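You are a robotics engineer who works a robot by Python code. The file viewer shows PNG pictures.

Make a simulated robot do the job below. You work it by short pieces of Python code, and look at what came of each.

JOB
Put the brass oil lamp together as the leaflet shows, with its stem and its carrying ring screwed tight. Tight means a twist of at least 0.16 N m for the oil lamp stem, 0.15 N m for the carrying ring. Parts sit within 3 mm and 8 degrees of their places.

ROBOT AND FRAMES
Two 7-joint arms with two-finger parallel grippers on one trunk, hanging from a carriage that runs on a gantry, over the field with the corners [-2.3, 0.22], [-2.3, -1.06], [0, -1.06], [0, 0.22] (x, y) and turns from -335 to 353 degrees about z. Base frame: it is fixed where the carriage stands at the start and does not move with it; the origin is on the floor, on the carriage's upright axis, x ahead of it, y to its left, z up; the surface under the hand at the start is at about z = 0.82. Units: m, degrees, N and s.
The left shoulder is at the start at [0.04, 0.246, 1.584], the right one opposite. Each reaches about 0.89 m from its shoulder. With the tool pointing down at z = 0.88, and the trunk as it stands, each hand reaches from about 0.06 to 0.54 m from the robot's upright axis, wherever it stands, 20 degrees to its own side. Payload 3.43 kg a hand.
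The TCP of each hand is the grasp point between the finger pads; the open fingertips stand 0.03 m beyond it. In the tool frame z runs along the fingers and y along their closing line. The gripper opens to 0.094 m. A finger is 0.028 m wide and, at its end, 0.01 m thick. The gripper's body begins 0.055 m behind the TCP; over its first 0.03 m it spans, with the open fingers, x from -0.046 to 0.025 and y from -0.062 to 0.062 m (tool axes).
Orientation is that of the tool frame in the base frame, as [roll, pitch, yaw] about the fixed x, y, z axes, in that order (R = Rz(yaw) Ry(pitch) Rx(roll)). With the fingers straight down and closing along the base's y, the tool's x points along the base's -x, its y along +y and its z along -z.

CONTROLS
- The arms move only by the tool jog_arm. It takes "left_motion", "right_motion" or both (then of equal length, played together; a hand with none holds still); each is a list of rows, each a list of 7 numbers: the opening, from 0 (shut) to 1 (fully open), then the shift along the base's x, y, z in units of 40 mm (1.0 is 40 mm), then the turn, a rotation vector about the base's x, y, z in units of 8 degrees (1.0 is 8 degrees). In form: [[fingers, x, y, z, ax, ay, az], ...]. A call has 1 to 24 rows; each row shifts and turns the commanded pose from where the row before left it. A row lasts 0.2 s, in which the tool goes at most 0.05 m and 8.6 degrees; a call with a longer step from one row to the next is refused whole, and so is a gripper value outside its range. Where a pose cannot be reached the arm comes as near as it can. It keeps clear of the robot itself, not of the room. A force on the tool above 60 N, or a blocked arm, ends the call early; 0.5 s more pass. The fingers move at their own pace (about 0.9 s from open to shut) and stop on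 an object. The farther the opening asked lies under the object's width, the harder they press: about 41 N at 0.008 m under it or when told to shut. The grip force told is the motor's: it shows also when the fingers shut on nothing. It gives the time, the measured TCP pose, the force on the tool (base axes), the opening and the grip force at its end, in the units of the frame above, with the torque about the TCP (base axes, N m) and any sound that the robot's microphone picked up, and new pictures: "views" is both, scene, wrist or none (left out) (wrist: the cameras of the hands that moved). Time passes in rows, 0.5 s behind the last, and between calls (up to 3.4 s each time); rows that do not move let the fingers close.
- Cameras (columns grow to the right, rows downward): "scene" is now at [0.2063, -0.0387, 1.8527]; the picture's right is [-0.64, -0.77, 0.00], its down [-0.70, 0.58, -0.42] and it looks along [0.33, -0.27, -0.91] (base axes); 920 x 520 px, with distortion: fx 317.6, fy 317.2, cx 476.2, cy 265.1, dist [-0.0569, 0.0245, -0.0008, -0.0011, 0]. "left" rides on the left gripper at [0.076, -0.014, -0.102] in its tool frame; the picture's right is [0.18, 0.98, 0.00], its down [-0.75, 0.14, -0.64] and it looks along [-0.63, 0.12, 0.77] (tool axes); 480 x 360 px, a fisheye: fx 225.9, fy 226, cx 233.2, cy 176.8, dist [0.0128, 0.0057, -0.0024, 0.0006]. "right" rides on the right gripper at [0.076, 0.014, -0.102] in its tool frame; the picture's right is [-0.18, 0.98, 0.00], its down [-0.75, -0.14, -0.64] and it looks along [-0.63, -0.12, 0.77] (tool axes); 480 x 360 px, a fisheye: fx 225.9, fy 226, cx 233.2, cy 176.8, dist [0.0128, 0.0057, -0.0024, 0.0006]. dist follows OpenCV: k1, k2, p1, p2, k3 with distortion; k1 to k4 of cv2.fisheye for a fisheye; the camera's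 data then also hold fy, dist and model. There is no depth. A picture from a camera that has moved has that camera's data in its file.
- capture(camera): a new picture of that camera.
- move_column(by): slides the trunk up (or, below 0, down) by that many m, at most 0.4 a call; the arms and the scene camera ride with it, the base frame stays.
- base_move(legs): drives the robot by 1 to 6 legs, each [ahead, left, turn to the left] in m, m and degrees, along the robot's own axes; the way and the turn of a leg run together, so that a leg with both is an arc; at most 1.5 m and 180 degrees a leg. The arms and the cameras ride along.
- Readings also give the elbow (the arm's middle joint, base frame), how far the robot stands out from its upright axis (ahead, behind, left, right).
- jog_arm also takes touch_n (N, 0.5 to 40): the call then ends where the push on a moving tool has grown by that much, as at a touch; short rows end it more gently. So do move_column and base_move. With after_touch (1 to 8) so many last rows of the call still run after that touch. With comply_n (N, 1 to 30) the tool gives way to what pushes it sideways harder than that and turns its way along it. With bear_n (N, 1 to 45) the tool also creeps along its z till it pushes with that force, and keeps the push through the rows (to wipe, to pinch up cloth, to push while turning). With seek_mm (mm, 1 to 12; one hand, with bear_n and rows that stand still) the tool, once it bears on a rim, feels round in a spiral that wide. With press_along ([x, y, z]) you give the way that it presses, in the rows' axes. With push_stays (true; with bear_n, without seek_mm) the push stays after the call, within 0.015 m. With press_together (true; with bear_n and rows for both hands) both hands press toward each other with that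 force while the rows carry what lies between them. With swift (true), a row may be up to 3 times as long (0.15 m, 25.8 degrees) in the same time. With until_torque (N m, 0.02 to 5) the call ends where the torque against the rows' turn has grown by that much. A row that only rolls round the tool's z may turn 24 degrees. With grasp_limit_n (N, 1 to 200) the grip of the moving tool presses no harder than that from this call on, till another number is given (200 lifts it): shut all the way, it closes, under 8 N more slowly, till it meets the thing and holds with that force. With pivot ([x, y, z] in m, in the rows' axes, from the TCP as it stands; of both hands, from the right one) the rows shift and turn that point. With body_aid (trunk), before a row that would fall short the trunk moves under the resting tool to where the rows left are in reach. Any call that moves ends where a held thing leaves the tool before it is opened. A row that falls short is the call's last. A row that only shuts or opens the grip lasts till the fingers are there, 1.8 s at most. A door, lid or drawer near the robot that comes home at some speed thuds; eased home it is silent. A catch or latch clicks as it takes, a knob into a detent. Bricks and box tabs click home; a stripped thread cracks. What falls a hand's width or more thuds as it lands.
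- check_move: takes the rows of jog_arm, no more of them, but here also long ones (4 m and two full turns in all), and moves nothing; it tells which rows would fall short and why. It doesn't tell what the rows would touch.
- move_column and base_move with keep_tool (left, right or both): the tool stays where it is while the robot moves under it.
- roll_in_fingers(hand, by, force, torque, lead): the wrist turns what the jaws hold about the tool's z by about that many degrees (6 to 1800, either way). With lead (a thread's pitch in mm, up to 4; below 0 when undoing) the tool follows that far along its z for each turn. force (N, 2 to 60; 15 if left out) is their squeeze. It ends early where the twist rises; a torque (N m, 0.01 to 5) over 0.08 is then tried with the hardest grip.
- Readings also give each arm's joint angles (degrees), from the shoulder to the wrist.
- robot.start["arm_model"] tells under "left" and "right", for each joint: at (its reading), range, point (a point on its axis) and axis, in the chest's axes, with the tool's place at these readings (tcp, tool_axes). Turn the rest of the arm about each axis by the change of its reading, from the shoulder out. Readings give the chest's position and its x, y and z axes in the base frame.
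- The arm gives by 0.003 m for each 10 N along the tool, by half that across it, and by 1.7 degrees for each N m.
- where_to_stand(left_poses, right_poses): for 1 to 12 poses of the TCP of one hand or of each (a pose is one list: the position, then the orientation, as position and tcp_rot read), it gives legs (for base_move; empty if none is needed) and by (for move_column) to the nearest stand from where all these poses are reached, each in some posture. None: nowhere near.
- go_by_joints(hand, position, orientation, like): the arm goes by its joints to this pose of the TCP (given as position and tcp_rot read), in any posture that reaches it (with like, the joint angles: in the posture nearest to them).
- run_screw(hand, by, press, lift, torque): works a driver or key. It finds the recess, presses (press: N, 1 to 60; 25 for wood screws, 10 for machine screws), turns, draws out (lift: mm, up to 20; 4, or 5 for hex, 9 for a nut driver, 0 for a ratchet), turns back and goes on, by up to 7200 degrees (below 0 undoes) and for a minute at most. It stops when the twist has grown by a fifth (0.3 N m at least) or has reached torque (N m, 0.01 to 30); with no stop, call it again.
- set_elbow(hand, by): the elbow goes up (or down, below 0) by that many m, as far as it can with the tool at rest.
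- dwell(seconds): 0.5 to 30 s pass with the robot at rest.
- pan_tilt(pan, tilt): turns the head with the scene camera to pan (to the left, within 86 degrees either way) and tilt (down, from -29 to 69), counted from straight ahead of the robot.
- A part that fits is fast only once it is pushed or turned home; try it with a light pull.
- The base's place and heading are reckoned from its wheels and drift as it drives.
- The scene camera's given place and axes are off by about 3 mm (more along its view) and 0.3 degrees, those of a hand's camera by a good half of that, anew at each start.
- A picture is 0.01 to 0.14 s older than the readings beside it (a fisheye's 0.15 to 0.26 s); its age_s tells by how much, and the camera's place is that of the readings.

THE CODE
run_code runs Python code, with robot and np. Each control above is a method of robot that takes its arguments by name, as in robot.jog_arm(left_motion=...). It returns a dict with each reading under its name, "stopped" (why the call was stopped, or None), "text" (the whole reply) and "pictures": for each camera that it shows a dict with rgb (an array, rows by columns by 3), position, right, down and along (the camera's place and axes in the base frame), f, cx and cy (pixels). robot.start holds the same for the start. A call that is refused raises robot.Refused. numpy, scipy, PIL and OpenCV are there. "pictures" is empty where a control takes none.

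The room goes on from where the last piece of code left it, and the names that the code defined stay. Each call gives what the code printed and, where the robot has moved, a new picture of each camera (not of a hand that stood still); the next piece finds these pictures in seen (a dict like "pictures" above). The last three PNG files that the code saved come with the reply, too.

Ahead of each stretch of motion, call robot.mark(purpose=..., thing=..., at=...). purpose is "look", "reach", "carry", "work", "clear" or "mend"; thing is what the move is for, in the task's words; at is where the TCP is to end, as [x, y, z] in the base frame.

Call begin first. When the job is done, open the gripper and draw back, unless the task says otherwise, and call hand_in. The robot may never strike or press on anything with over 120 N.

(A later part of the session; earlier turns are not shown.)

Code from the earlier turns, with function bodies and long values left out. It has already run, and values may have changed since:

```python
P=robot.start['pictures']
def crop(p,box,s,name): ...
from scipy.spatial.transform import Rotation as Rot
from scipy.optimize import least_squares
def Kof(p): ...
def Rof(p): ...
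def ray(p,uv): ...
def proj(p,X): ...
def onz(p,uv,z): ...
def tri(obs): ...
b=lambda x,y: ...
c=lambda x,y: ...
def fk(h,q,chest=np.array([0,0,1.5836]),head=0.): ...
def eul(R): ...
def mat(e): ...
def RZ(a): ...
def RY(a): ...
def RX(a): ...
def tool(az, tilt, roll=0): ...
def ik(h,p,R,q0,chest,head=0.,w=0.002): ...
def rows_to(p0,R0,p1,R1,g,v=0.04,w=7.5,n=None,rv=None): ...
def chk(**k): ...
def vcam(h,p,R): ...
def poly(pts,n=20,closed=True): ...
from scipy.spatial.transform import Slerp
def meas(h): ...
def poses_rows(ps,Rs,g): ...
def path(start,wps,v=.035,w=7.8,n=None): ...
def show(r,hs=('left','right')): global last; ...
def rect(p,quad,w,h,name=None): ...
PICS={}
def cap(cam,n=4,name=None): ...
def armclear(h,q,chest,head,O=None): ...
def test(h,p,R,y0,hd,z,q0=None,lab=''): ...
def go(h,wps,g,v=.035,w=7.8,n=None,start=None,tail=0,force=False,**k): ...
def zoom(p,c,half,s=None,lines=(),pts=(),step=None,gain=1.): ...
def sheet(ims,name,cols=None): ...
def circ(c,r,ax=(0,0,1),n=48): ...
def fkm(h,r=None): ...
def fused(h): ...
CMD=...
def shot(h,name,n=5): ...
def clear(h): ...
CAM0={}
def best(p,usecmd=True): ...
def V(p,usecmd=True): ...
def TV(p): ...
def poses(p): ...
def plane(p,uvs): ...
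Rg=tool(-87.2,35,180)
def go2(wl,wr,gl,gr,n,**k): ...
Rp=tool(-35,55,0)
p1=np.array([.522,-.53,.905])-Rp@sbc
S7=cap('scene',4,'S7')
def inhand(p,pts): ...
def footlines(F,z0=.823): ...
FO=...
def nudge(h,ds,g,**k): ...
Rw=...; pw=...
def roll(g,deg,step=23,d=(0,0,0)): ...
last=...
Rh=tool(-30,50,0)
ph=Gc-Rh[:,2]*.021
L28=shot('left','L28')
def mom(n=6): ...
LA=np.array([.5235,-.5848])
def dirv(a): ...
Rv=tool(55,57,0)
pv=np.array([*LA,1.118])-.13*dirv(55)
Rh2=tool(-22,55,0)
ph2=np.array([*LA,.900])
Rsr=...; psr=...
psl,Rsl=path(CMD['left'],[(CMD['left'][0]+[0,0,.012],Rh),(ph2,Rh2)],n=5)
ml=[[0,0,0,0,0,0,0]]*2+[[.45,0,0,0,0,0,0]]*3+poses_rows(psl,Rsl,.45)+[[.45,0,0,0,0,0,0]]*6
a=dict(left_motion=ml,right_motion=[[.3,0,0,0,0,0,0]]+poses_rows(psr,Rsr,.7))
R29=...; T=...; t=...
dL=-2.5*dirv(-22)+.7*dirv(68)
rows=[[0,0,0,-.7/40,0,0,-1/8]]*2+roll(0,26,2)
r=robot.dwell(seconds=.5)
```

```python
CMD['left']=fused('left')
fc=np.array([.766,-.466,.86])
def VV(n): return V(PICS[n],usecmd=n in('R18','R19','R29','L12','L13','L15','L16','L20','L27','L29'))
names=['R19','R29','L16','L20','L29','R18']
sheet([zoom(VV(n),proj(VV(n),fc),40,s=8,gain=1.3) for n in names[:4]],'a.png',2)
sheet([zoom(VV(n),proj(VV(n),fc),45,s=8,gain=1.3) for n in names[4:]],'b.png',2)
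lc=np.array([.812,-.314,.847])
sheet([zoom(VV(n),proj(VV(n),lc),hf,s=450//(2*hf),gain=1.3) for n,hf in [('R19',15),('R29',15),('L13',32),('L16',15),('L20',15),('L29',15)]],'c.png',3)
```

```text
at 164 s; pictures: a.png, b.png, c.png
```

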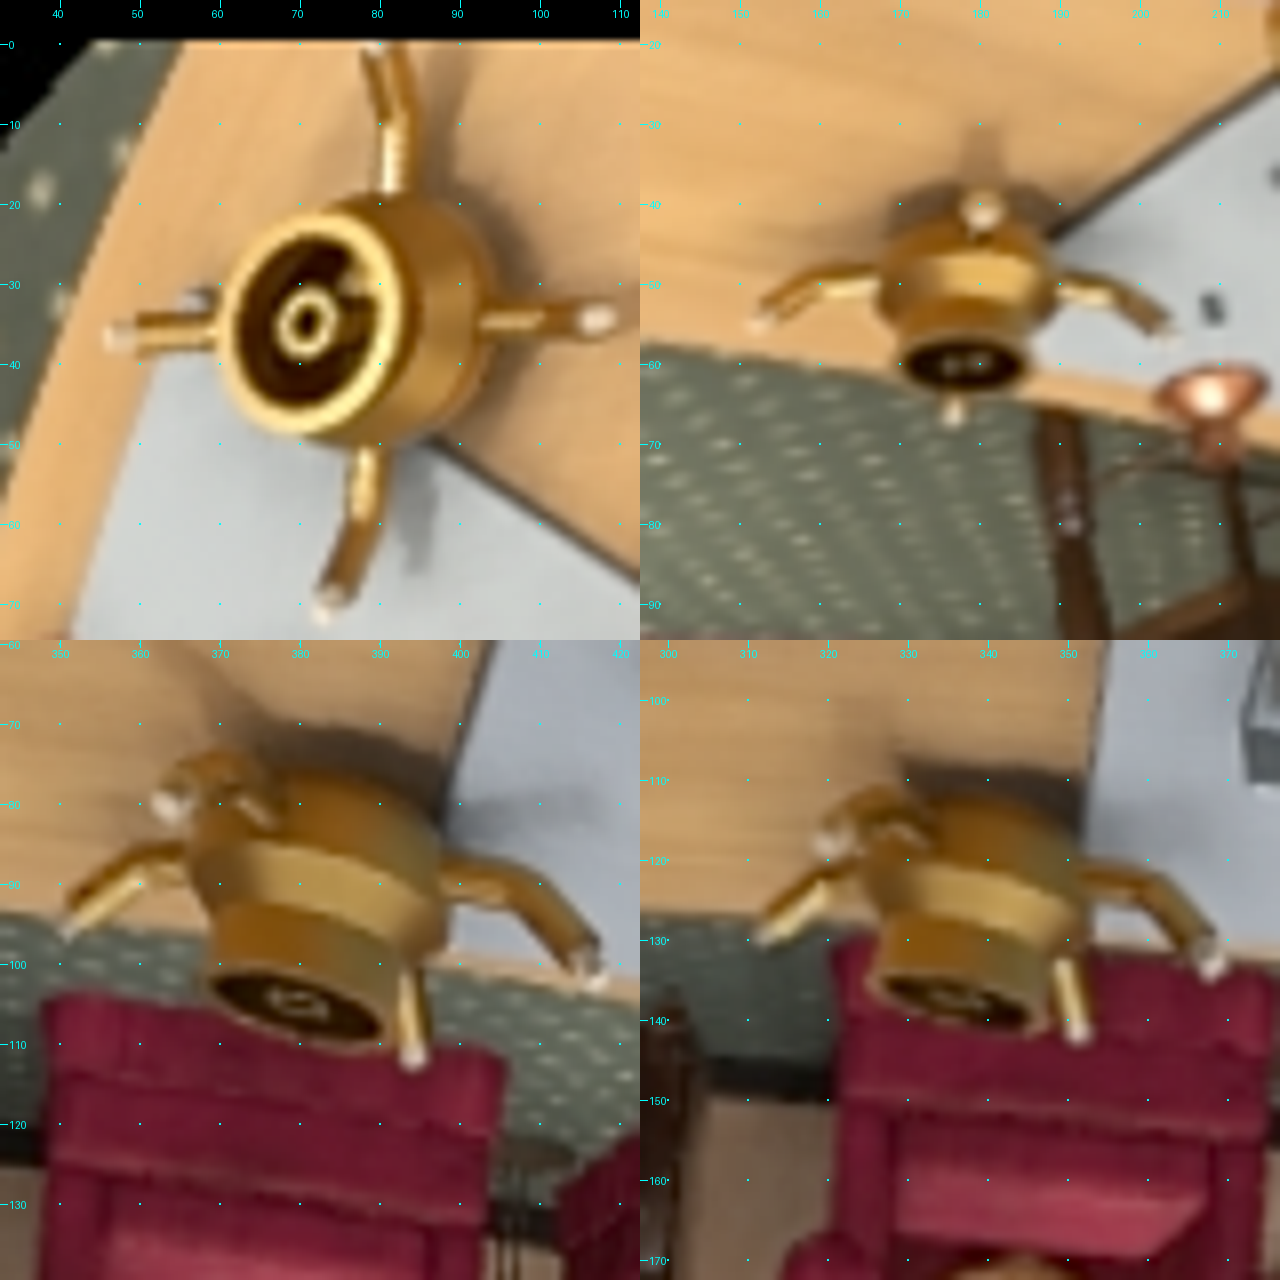

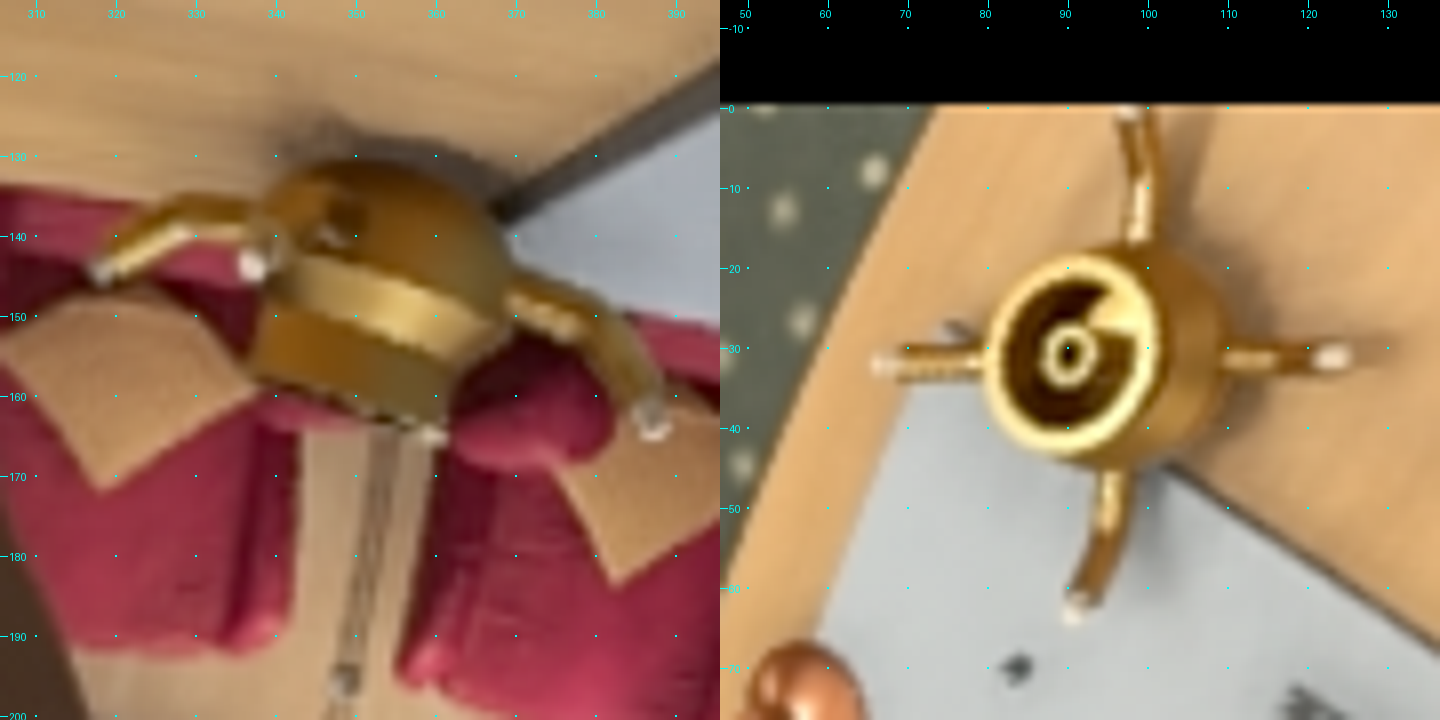

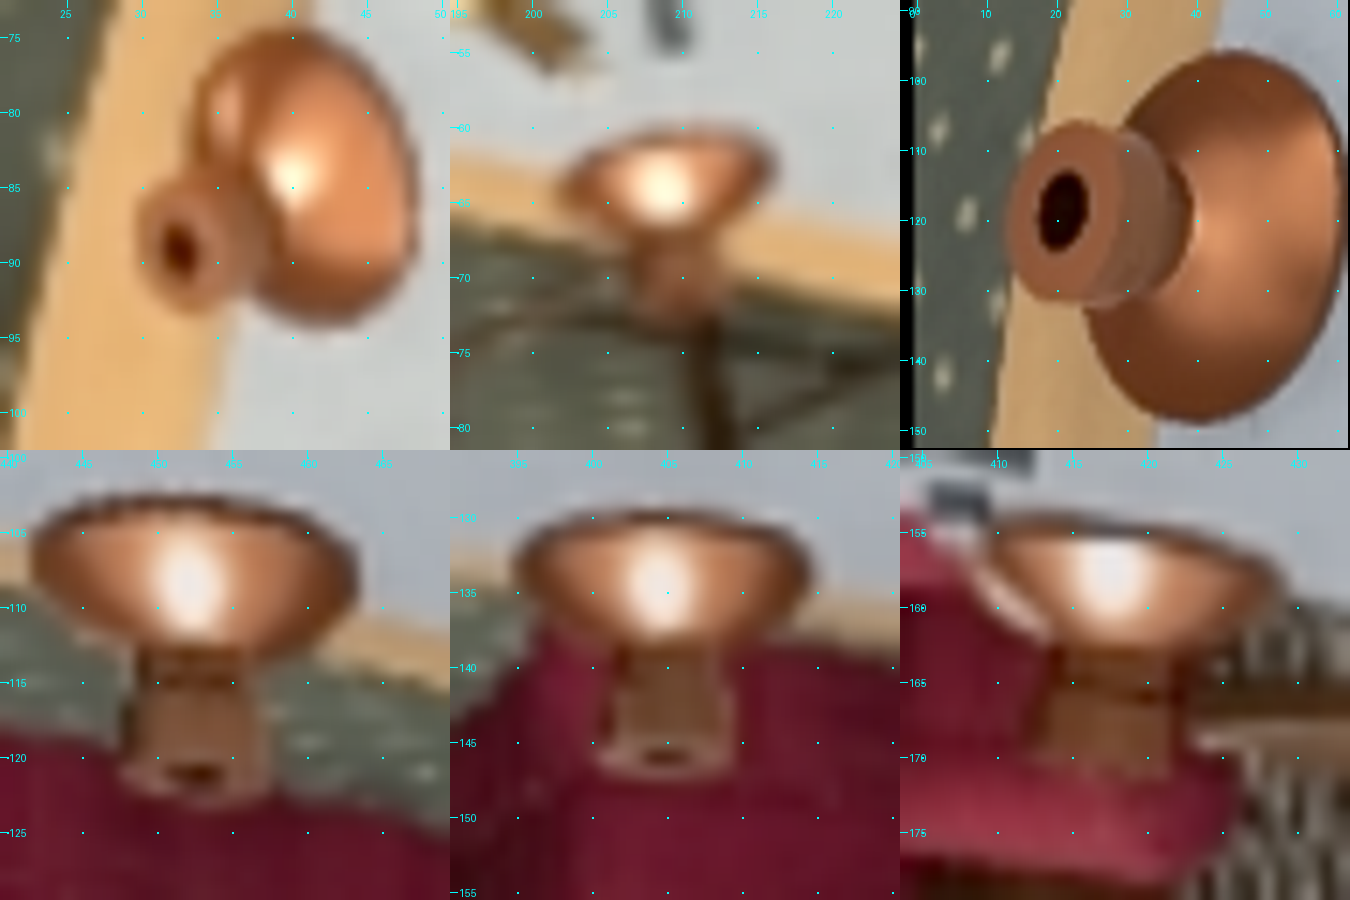

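```python
OBS={'FT':{'R19':(70.9,34.9),'R29':(177.9,60.0),'L16':(379.6,105.1),'L20':(336.3,137.6),'L29':(348.5,161.9),'R18':(90.1,30.8)},
'w1':{'R19':(107.3,34.4),'R29':(180.3,41.1),'L16':(363.6,80.3),'L20':(320.0,118.0),'L29':(336.9,143.6),'R18':(123.2,31.0)},
'w2':{'R19':(73.3,71.2),'R29':(203.5,56.2),'L16':(416.9,102.0),'L20':(368.1,133.4),'L29':(387.2,164.3),'R18':(90.6,63.4)},
'w3':{'R19':(46.8,36.6),'R29':(176.6,66.2),'L16':(394.2,111.9),'L20':(351.3,141.9),'R18':(66.6,32.0)},
'w4':{'R29':(152.4,55.0),'L16':(350.9,95.7),'L20':(312.0,129.9),'L29':(317.9,145.0)},
'LT':{'R19':(32.5,89.2),'R29':(209.3,71.8),'L13':(20.9,118.7),'L16':(452.3,121.1),'L20':(404.7,146.0),'L11':(37.5,26.5),'L12':(71.7,89)},
'pB':{'L11':(62.5,57.1),'L12':(97.5,133.5)},'pC':{'L11':(102.7,94.9),'L12':(151.9,187.1)},'sh':{'L11':(161.3,10.9),'L12':(237.7,75.1),'L13':(237.6,99.7)},
'tc':{'L15':(369,17.7),'R15':(245.5,175.5),'L12':(271.7,14.9),'L13':(283.5,13)},
'stud':{'L15':(197.0,1.2),'R15':(245.1,165.9)},'bot':{'L15':(252.0,14.2),'R15':(268.0,193.0)},'tip0':{'R18':(235.4,130.4),'R19':(234.6,179.7)}}
def BA(OBS,quiet=False):
    pics=sorted({n for o in OBS.values() for n in o}); lms=list(OBS)
    B0={n:best(PICS[n],PICS[n].get('usecmd',True)) for n in pics}
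    X0=np.array([tri([(V(PICS[n]),uv) for n,uv in OBS[l].items()])[0] for l in lms])
    def mounts(x):
        return {h:(CAM0[h][0]+x[6*i:6*i+3]*.003,Rot.from_rotvec(x[6*i+3:6*i+6]*np.radians(.2)).as_matrix()@CAM0[h][1]) for i,h in enumerate(('left','right'))}
    def cam(h,t,T,m):
        d=dict(P[h]); M=T@m[h][1]; d.update(position=t+T@m[h][0],right=M[:,0],down=M[:,1],along=M[:,2]); return d
    def f(x,out=False):
        m=mounts(x); pp_=x[12:12+6*len(pics)].reshape(-1,6); X=X0+x[12+6*len(pics):].reshape(-1,3)*.001
        C={n:cam(PICS[n]['cam'],B0[n][0]+pp_[i,:3]*.0007,Rot.from_rotvec(pp_[i,3:]*np.radians(.12)).as_matrix()@B0[n][1],m) for i,n in enumerate(pics)}
        res=[x[:12+6*len(pics)]]
        e=[(proj(C[n],X[j])-uv)/.4 for j,l in enumerate(lms) for n,uv in OBS[l].items()]
        for h in FO:
            tc=cam(h,np.zeros(3),np.eye(3),m); res+=[(proj(tc,np.array([a,b,.03]))-uv)/1.0 for a,b,uv in FO[h]]
        if out: return m,dict(zip(lms,X)),C,np.std(e)*.4
        return np.concatenate(res+e)
    r=least_squares(f,np.zeros(12+6*len(pics)+3*len(lms)),loss='soft_l1',f_scale=2)
    m,X,C,s=f(r.x,True)
    if not quiet:
        print('rms',s,'mount',r.x[:3]*3,r.x[3:6]*.2,r.x[6:9]*3,r.x[9:12]*.2)
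        for l in X: print(l,X[l])
    for n in C: C[n]['rgb']=PICS[n]['rgb']
    return m,X,C
m,X,C=BA(OBS); CAM=m
for w in('w1','w2','w3','w4'):
    d=X[w]-X['FT']; print(w,np.degrees(np.arctan2(d[1],d[0])),np.hypot(*d[:2]),d[2])
FP=[(0,.0245),(-.016,.0225),(-.026,.029),(-.04,.025),(-.052,.012)]
LP=[(0,.0095),(-.010,.0095),(-.015,.008),(-.029,.021)]
def prof(c,PP,ax=(0,0,1)): return [circ(np.array(c)+np.array(ax)*z,r,ax) for z,r in PP]
sheet([zoom(C[n],proj(C[n],fc),30,s=11,gain=1.3,lines=prof(X['FT'],FP)) for n in ('R19','L16','L29')]+[zoom(C['L13'],proj(C['L13'],lc),33,s=10,lines=prof(X['LT'],LP))],'a.png',2)
```

```text
rms 0.22945164331323578 mount [-1.5963  1.4146  3.3569] [ 0.0573 -0.0552 -0.0186] [ 1.0731  0.469  -1.2181] [-0.0057  0.0476 -0.0471]
FT [ 0.7666 -0.4681  0.8693]
w1 [ 0.7137 -0.4988  0.8519]
w2 [ 0.7339 -0.4131  0.8651]
w3 [ 0.8197 -0.4334  0.8598]
w4 [ 0.7988 -0.5181  0.8475]
LT [ 0.8151 -0.3144  0.8574]
pB [ 0.7793 -0.2749  0.845 ]
pC [ 0.7146 -0.2332  0.8417]
sh [ 0.6555 -0.3502  0.852 ]
tc [ 0.6311 -0.4463  0.8283]
stud [ 0.5183 -0.5837  0.8823]
bot [ 0.5271 -0.5343  0.9033]
tip0 [ 0.5179 -0.583   1.1103]
w1 -149.84150323242363 0.06122602549888575 -0.017330261984132456
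w2 120.71947202756363 0.06399657403088126 -0.004129347959911711
w3 33.13236450045102 0.0634098570284184 -0.009433635116404271
w4 -57.247353685880654 0.05947749846590618 -0.021760021990466893
at 164 s; pictures: a.png
```

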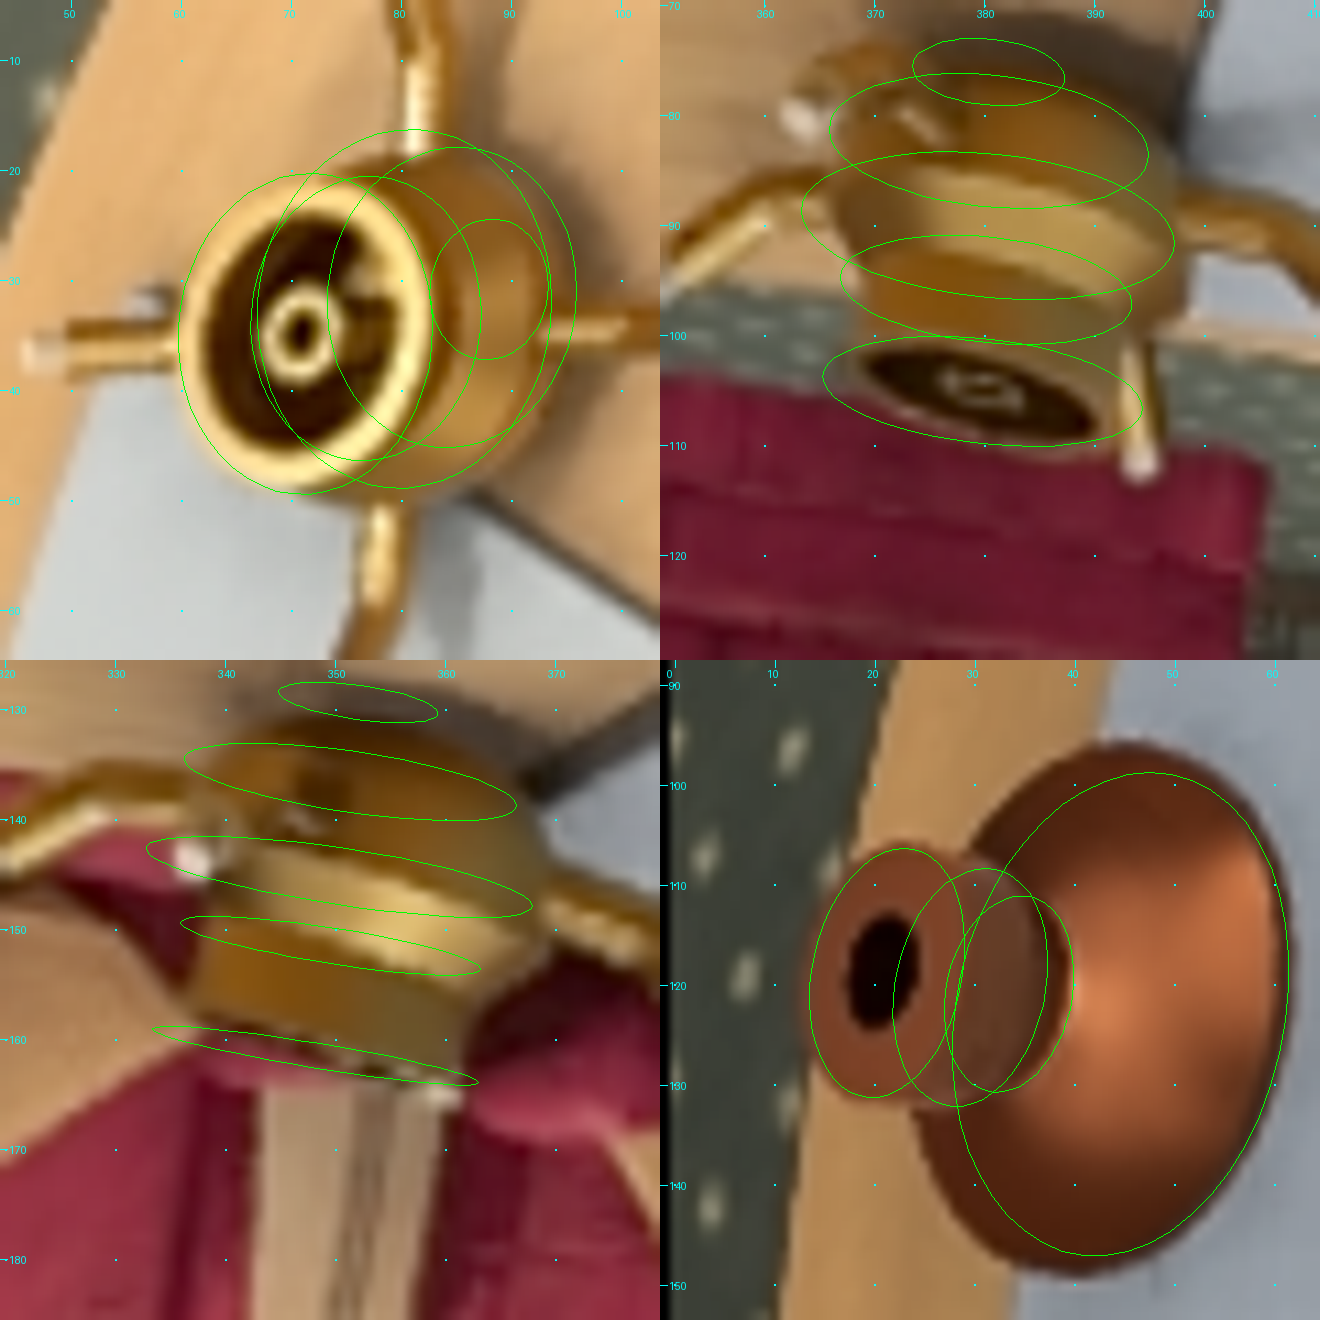

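```python
nF=np.cross(X['w3']-X['w1'],X['w2']-X['w4']); nF/=np.linalg.norm(nF); print(nF,np.degrees(np.arccos(nF[2])),np.mean([X[w] for w in('w1','w2','w3','w4')],0)+nF*.0133,X['FT'])
def tiltto(n):
    a=np.cross([0,0,1],n); return Rot.from_rotvec(a/np.linalg.norm(a)*np.arccos(n[2])).as_matrix()
QF=tiltto(nF); FT=X['FT'].copy(); LT=X['LT'].copy()
print([np.degrees(np.arctan2(*(QF.T@(X[w]-FT))[1::-1])) for w in('w1','w2','w3','w4')])
FP=[(0,.022),(-.016,.0205),(-.026,.027),(-.04,.022),(-.046,.012)]
sheet([zoom(C[n],proj(C[n],fc),30,s=8,gain=1.3,lines=prof(FT,FP,nF)) for n in ('R19','L16','L29')],'a.png',3)
def handpts(g):
    L=[]
    for x in(-.014,0,.014):
        for z in np.linspace(-.05,.03,9):
            for s in(-1,1):
                L+=[[x,s*g/2,z],[x,s*(g/2+(.01 if z>.005 else .018)),z]]
    for z in(-.055,-.07,-.085,-.1):
        for y in np.linspace(-.062,.062,9): L+=[[.025,y,z],[-.025,y,z]]
        for y in(-.022,0,.022): L+=[[-.047,y,z]]
    for dx in(-.014,.018):
        for dy in(-.028,.028):
            for dz in(-.02,.008): L+=[[.076+dx,dy,-.102+dz]]
    return np.array(L)
def sim(h,ps,Rs,g,O=None):
    q=np.array(last[h+'_joint angles'],float); ch=np.array(last['chest position']); hd=last['robot x, y, heading'][2]
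    if O is None: O=np.linspace([*LA,.86],[*LA,1.107],40)
    for p_,R_ in zip(ps,Rs):
        q,e1,e2=ik(h,p_,R_,q,ch,hd); H=handpts(g)@R_.T+p_
        print(p_.round(3),q.round(0),round(e1,1),'leaf',armclear(h,q,ch,hd).round(3),'hand-obst',np.linalg.norm(H[:,None]-O[None],axis=2).min().round(3),'arm-obst',armclear(h,q,ch,hd,O).round(3),'low',H[:,2].min().round(3))
LA=np.array([.5215,-.584])
RF=QF@tool(-13,46,0); pF=FT-RF[:,2]*.020
c0=CMD['left'][0]
wl=[(c0-.07*dirv(-39)+[0,0,.03],tool(-39,50,0)),(np.array([.55,-.475,.955]),tool(-38,46,0)),(pF-RF[:,2]*.055+[0,0,.015],RF)]
ps,Rs=path(CMD['left'],wl,v=.028); sim('left',ps,Rs,.06); chk(left_motion=poses_rows(ps,Rs,.65)+rows_to(ps[-1],RF,pF,RF,.65))
```

```text
[ 0.0208 -0.153   0.988 ] 8.88181015505703 [ 0.7668 -0.4679  0.8692] [ 0.7666 -0.4681  0.8693]
[np.float64(-147.80020422458514), np.float64(121.19842020186859), np.float64(31.659838222972084), np.float64(-58.30834311934379)]
[ 0.521 -0.584  0.9  ] [ 21.  27. -67.  84.  23. -37.  46.] 0.0 leaf 0.138 hand-obst 0.019 arm-obst 0.058 low 0.871
[ 0.49  -0.569  0.912] [ 19.  30. -68.  92.  26. -42.  44.] 0.0 leaf 0.127 hand-obst 0.022 arm-obst 0.09 low 0.883
[ 0.471 -0.553  0.923] [ 17.  33. -68.  98.  27. -46.  43.] 0.0 leaf 0.119 hand-obst 0.034 arm-obst 0.113 low 0.893
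[ 0.467 -0.537  0.931] [ 16.  36. -67. 103.  25. -49.  44.] 0.0 leaf 0.113 hand-obst 0.049 arm-obst 0.125 low 0.901
[ 0.478 -0.518  0.94 ] [ 15.  40. -65. 105.  20. -49.  47.] 0.0 leaf 0.109 hand-obst 0.044 arm-obst 0.13 low 0.91
[ 0.501 -0.498  0.948] [ 15.  43. -60. 107.  12. -49.  52.] 0.0 leaf 0.107 hand-obst 0.041 arm-obst 0.133 low 0.917
[ 0.528 -0.482  0.953] [ 15.  46. -56. 106.   4. -47.  58.] 0.0 leaf 0.106 hand-obst 0.052 arm-obst 0.138 low 0.923
[ 0.554 -0.474  0.955] [ 16.  46. -53. 104.  -3. -46.  62.] 0.0 leaf 0.105 hand-obst 0.066 arm-obst 0.14 low 0.924
[ 0.578 -0.471  0.955] [ 18.  44. -51. 101.  -4. -49.  63.] 0.0 leaf 0.105 hand-obst 0.071 arm-obst 0.139 low 0.923
[ 0.603 -0.469  0.954] [ 20.  42. -50.  97.  -5. -52.  64.] 0.0 leaf 0.105 hand-obst 0.076 arm-obst 0.142 low 0.921
[ 0.629 -0.467  0.953] [ 22.  40. -49.  92.  -6. -54.  64.] 0.0 leaf 0.107 hand-obst 0.084 arm-obst 0.148 low 0.919
[ 0.657 -0.465  0.95 ] [ 25.  37. -48.  87.  -6. -55.  64.] 0.0 leaf 0.112 hand-obst 0.093 arm-obst 0.15 low 0.915
[ 0.685 -0.464  0.945] [ 28.  34. -48.  80.  -5. -56.  64.] 0.0 leaf 0.124 hand-obst 0.101 arm-obst 0.146 low 0.909
[ 0.715 -0.464  0.939] [ 32.  30. -49.  71.  -4. -56.  63.] 0.0 leaf 0.145 hand-obst 0.118 arm-obst 0.144 low 0.902
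every row is in reach
at 164 s; pictures: scene, a.png
```

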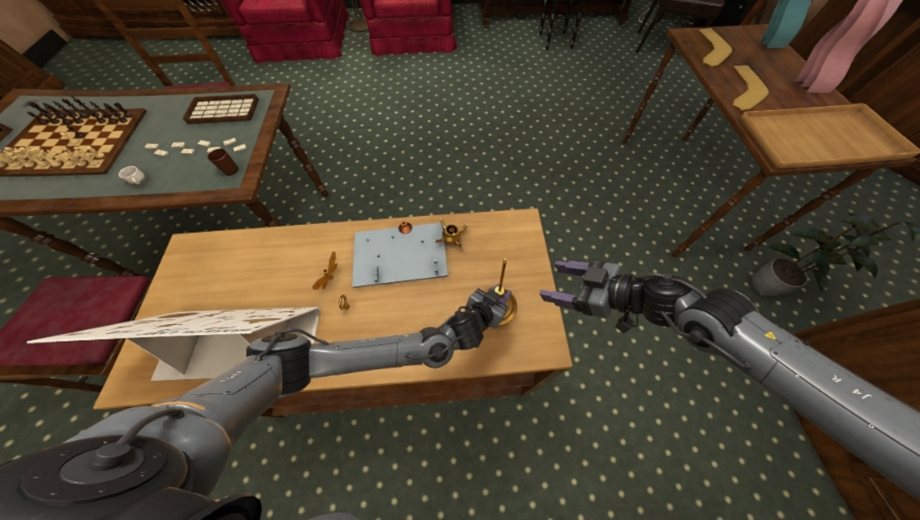

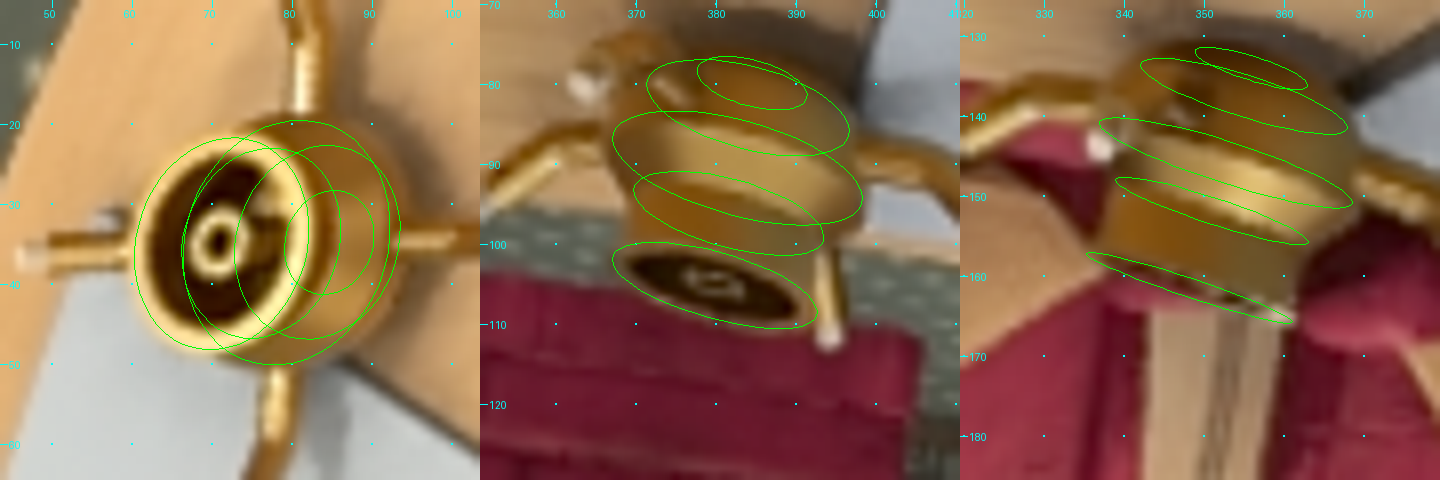

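```python
def simq(h,q,ps,Rs):
    ch=np.array(last['chest position']); hd=last['robot x, y, heading'][2]; c=[]
    for p_,R_ in zip(ps,Rs):
        q,e1,e2=ik(h,p_,R_,q,ch,hd); c.append(armclear(h,q,ch,hd))
    return q.round(1),np.round(c,3)
s0=(np.array([.6533,-.3073,.8694]),Rg)
print(simq('left',[38,-3.8,65,56.5,37,-85,32.1],*path(s0,[(s0[0]+[0,0,.05],Rg),(np.array([.57,-.43,1.015]),Slerp([0,1],Rot.from_matrix([Rg,Rp]))(.6).as_matrix()),(p1,Rp)],n=42)))
print([18.3, 41.6, -63.0, 112.5, 27.2, -54.5, 42.4])
print(simq('left',[17.3,33.6,-69.4,109.7,40.9,-63,34.5],*path((pw,Rw),[(ph+[-.035,.02,.025],Rh),(ph,Rh)],n=20)))
print([19.1,23.1,-66.4,83.9,29.7,-47.1,44.3])
q15=[18.3, 41.6, -63.0, 112.5, 27.2, -54.5, 42.4]
el=np.array([0.3409, -0.0843, 1.1705]); dd=el-S7['position']
el2=np.array([0.3085, -0.2074, 1.1234])
sheet([zoom(S7,(250,345),82,lines=[circ(el,r_,dd) for r_ in(.05,.07)],gain=1.3),zoom(V(R29),proj(V(R29),el2),55,lines=[circ(el2,r_,el2-R29['position']) for r_ in(.05,.07)],gain=1.3)],'a.png')
```

```text
(array([-13.8,  -9. ,  -8.8, 112.9,  10.5, -44.3, -15.2]), array([0.224, 0.232, 0.239, 0.244, 0.246, 0.247, 0.249, 0.251, 0.254, 0.257, 0.26 , 0.263, 0.267, 0.27 , 0.274, 0.279, 0.283, 0.287, 0.292, 0.296,
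       0.3  , 0.305, 0.309, 0.313, 0.316, 0.319, 0.322, 0.325, 0.327, 0.329, 0.331, 0.332, 0.333, 0.334, 0.335, 0.336, 0.336, 0.337, 0.337, 0.337,
       0.336, 0.336, 0.335]))
[18.3, 41.6, -63.0, 112.5, 27.2, -54.5, 42.4]
(array([ 19. ,  23.2, -66. ,  83.7,  29. , -46.6,  44.8]), array([0.117, 0.119, 0.121, 0.122, 0.124, 0.126, 0.128, 0.13 , 0.132, 0.134, 0.136, 0.138, 0.141, 0.143, 0.145, 0.147, 0.149, 0.151, 0.153, 0.155,
       0.158]))
[19.1, 23.1, -66.4, 83.9, 29.7, -47.1, 44.3]
at 164 s; pictures: a.png
```

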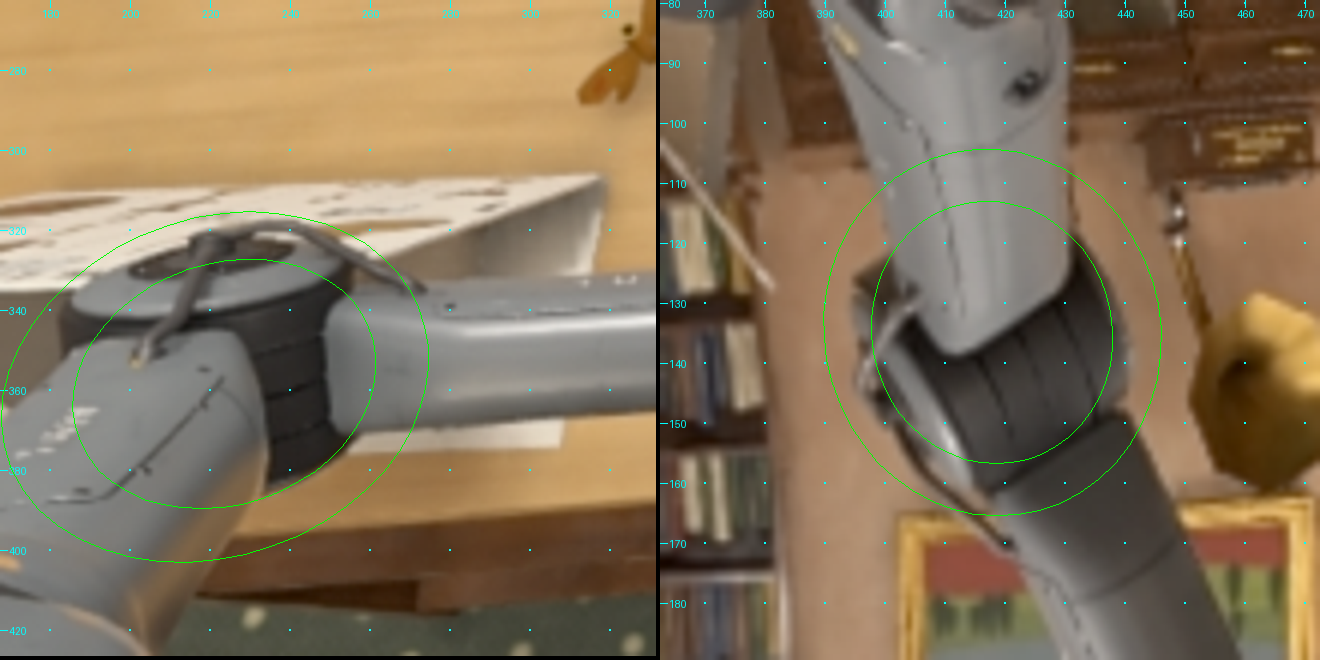

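```python
robot.mark(purpose='reach',thing='oil lamp font',at=pF.tolist())
rows=[[.5,0,0,0,0,0,0]]+poses_rows(ps,Rs,.68)
r=robot.jog_arm(left_motion=rows); show(r,('left',)); CMD['left']=[ps[-1],Rs[-1]]; print(clear('left'))
L30=shot('left','L30'); R30=shot('right','R30'); poses(L30)
wk=[X[w] for w in('w1','w2','w3','w4')]
sheet([zoom(V(L30),proj(V(L30),FT-[0,0,.015]),82,gain=1.3,lines=prof(FT,FP,nF),pts=wk),zoom(V(R30),(243,130),33,gain=1.3)],'a.png')
```

```text
stopped: None
  clock: 167.3
  left_position: [0.7154, -0.4636, 0.9373]
  left_tcp_rot: [168.8, 42.1, 159.1]
  left_wrist_force: [-0.4, 0.3, -0.1]
  left_moment: [0.0, 0.02, 0.0]
  left_finger_gap: 0.0637
  left_gripper_force: 0.1
  left_joint angles: [31.5, 29.8, -47.9, 71.2, -3.2, -56.4, 61.5]
  left_elbow: [0.3842, -0.1716, 1.1772]
  left joints allow a turn about the tool's z of: [330.0, -180.0]
  robot x, y, heading: [-0.0011, -0.4049, -30.1]
  chest position: [-0.0046, -0.402, 1.4251]
0.144
{'tcp': array([ 0.7154, -0.4636,  0.9373]), 'fk': array([ 0.7144, -0.4633,  0.9385]), 'cmd': array([ 0.7152, -0.4641,  0.9387])} cam [ 0.7151 -0.4649  0.9384]
at 167 s; pictures: scene, left, a.png
```

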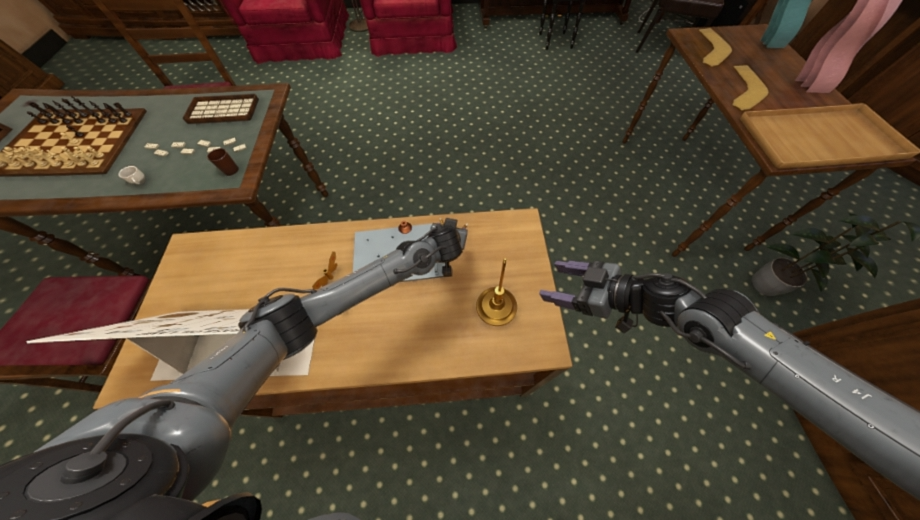

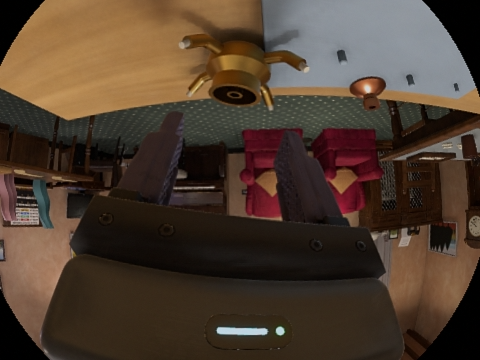

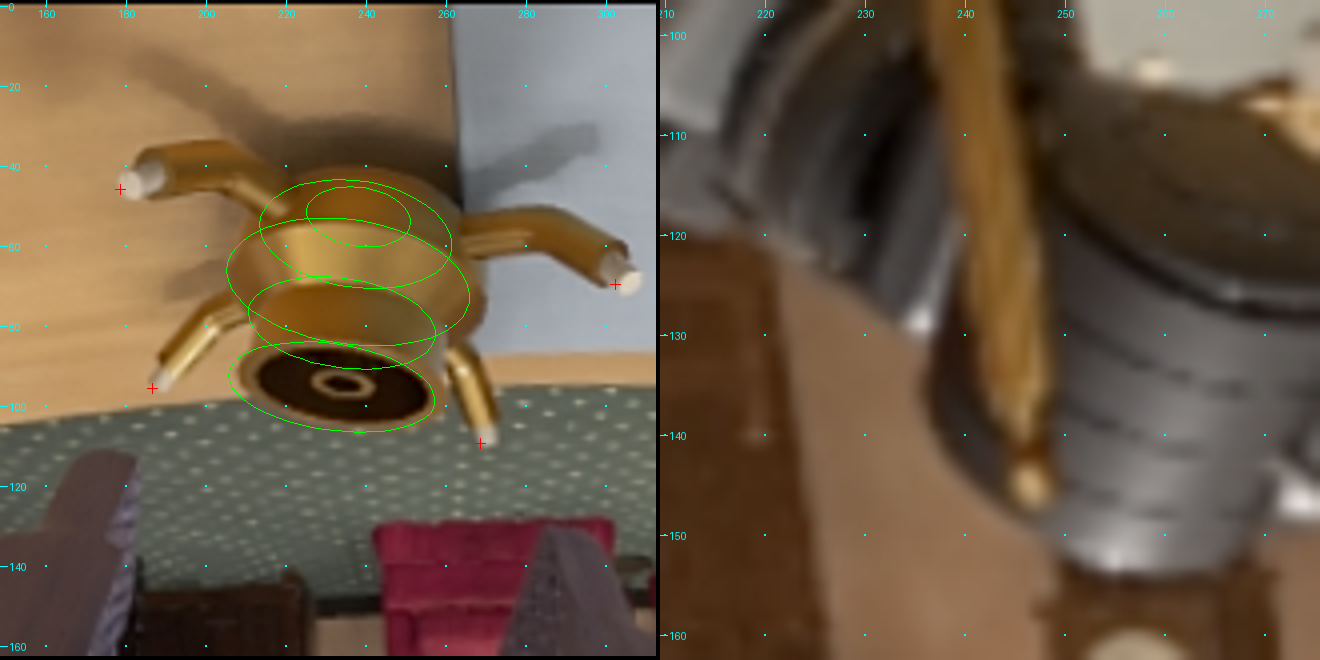

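```python
dF=RF[:,1]*.0022
go('left',[(pF+dF+[0,0,.0003],RF)],.62,v=.018,tail=1)
L31=shot('left','L31'); poses(L31)
nt=RF.T@nF; Ft=np.array([0,0,.02])
sheet([zoom(TV(L31),(233,125),(110,70),s=6,gain=1.4,lines=prof(Ft,FP,nt),pts=[Ft]+[RF.T@(w-FT)+Ft for w in wk])],'a.png')
```

```text
stopped: None
  clock: 168.5
  left_position: [0.7531, -0.4652, 0.8842]
  left_tcp_rot: [168.6, 42.2, 158.9]
  left_wrist_force: [-0.2, -0.3, 0.1]
  left_moment: [-0.01, -0.02, 0.0]
  left_finger_gap: 0.0576
  left_gripper_force: 0.1
  left_joint angles: [37.8, 22.1, -51.9, 48.0, -1.3, -42.7, 60.7]
  left_elbow: [0.3934, -0.2277, 1.1817]
  left joints allow a turn about the tool's z of: [330.0, -310.0]
  robot x, y, heading: [-0.0011, -0.4048, -30.1]
  chest position: [-0.0045, -0.402, 1.4253]
  rows 5 off [-0.3 -0.3 -0.2] [ 0.13  0.03 -0.15]
{'tcp': array([ 0.7531, -0.4652,  0.8842]), 'fk': array([ 0.7525, -0.4644,  0.8843]), 'cmd': array([ 0.7534, -0.4649,  0.8844])} cam [ 0.7533 -0.4653  0.8857]
at 169 s; pictures: scene, left, a.png
```

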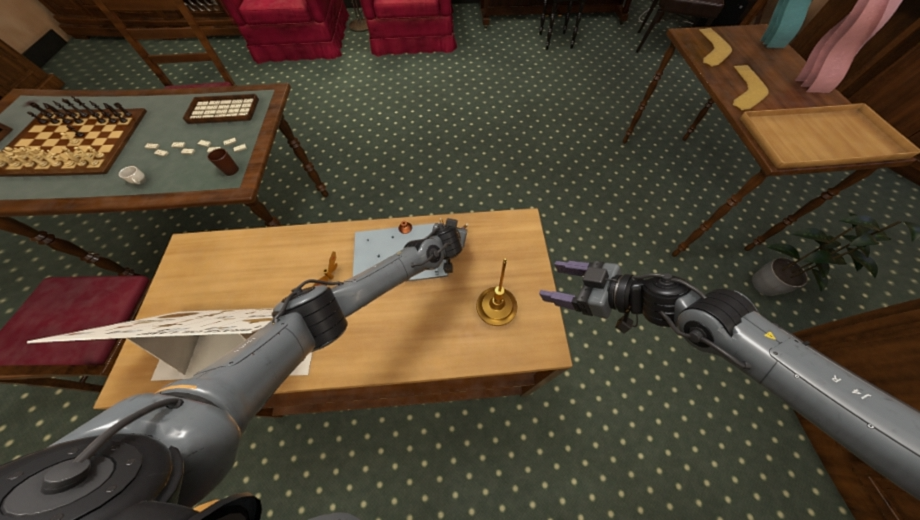

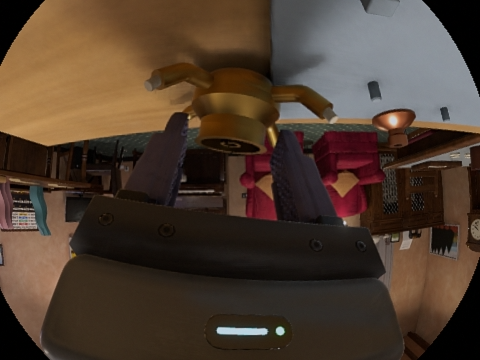

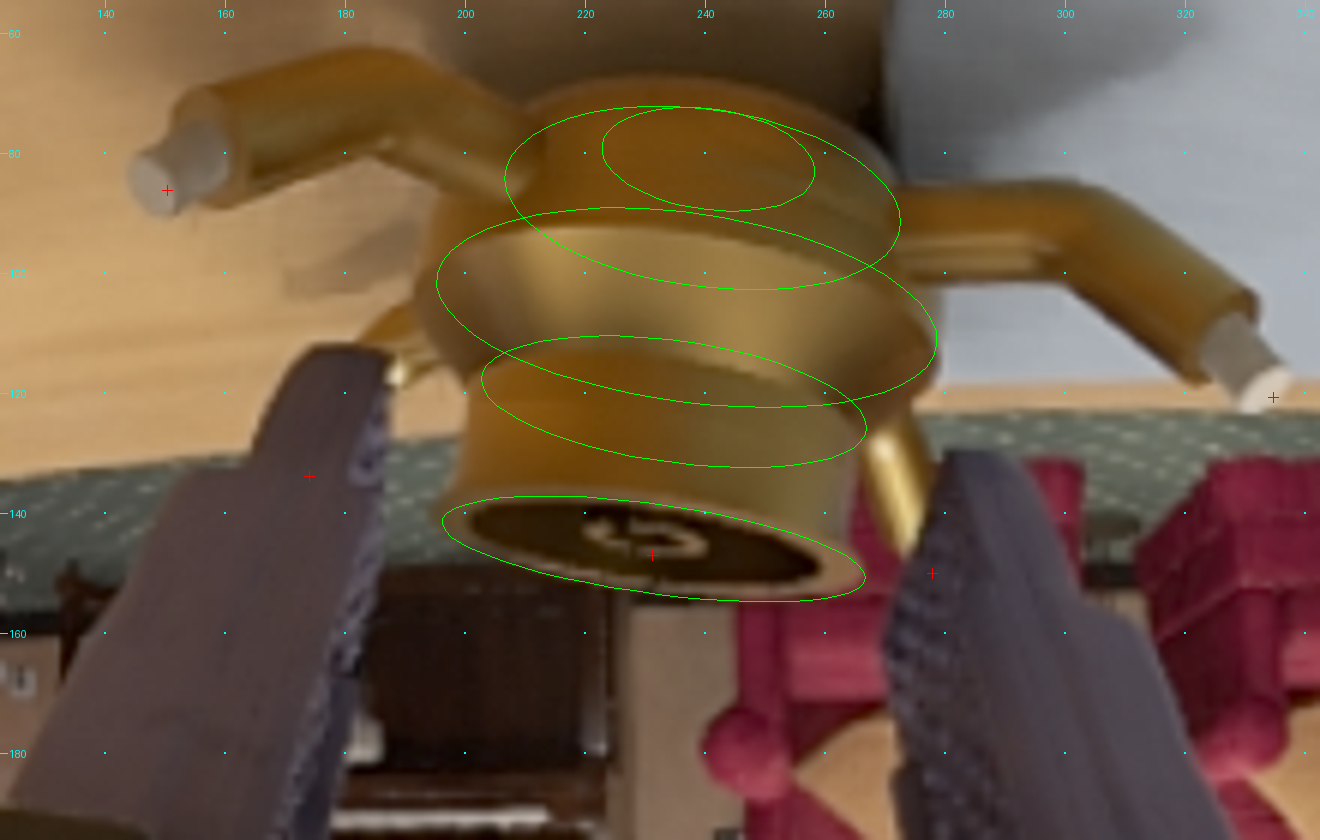

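```python
d=-.7*RF[:,1]+[0,0,-1.]
r=robot.jog_arm(left_motion=[[.58,*(d/40),0,0,0],[0,0,0,0,0,0,0]]); CMD['left'][0]=CMD['left'][0]+d/1000; show(r,('left',))
L32=shot('left','L32')
if .036<r['left_finger_gap']<.05:
    RP=tool(-35,46,0)
    robot.mark(purpose='carry',thing='oil lamp font',at=(np.array([*LA,.985])-RP[:,2]*.02).tolist())
    c0=CMD['left'][0]
    go('left',[(c0+[-.002,-.005,.04],RF),(np.array([.66,-.50,1.07]),tool(-22,46,0))],0,v=.03)
    L33=shot('left','L33'); R33=shot('right','R33')
    sheet([zoom(TV(p),(233,115),(110,55),s=6,gain=1.4,lines=prof(Ft,FP,nt),pts=[Ft]+[RF.T@(w-FT)+Ft for w in wk]) for p in(L32,L33)],'a.png',1)
```

```text
stopped: None
  clock: 169.9
  left_position: [0.7538, -0.4664, 0.8843]
  left_tcp_rot: [168.6, 42.3, 159.3]
  left_wrist_force: [-0.2, 0.3, 2.7]
  left_moment: [-0.06, 0.06, 0.02]
  left_finger_gap: 0.0431
  left_gripper_force: 40.7
  left_joint angles: [37.8, 21.8, -52.0, 47.6, -0.8, -42.7, 60.7]
  left_elbow: [0.3894, -0.2308, 1.1831]
  left joints allow a turn about the tool's z of: [330.0, -310.0]
  robot x, y, heading: [-0.0011, -0.4048, -30.1]
  chest position: [-0.0045, -0.4021, 1.4253]
stopped: None
  clock: 172.0
  left_position: [0.6591, -0.4988, 1.0705]
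  left_tcp_rot: [179.9, 45.6, 158.1]
  left_wrist_force: [0.7, 0.0, -1.7]
  left_moment: [0.01, 0.06, -0.01]
  left_finger_gap: 0.0431
  left_gripper_force: 40.5
  left_joint angles: [24.7, 33.2, -31.1, 98.8, -24.8, -64.9, 69.7]
  left_elbow: [0.3672, -0.1373, 1.1727]
  left joints allow a turn about the tool's z of: [330.0, -160.0]
  robot x, y, heading: [-0.0011, -0.4049, -30.1]
  chest position: [-0.0046, -0.4022, 1.4252]
  rows 8 off [-0.9  1.2  0.5] [0.21 0.34 0.17]
at 172 s; pictures: scene, left, a.png
```

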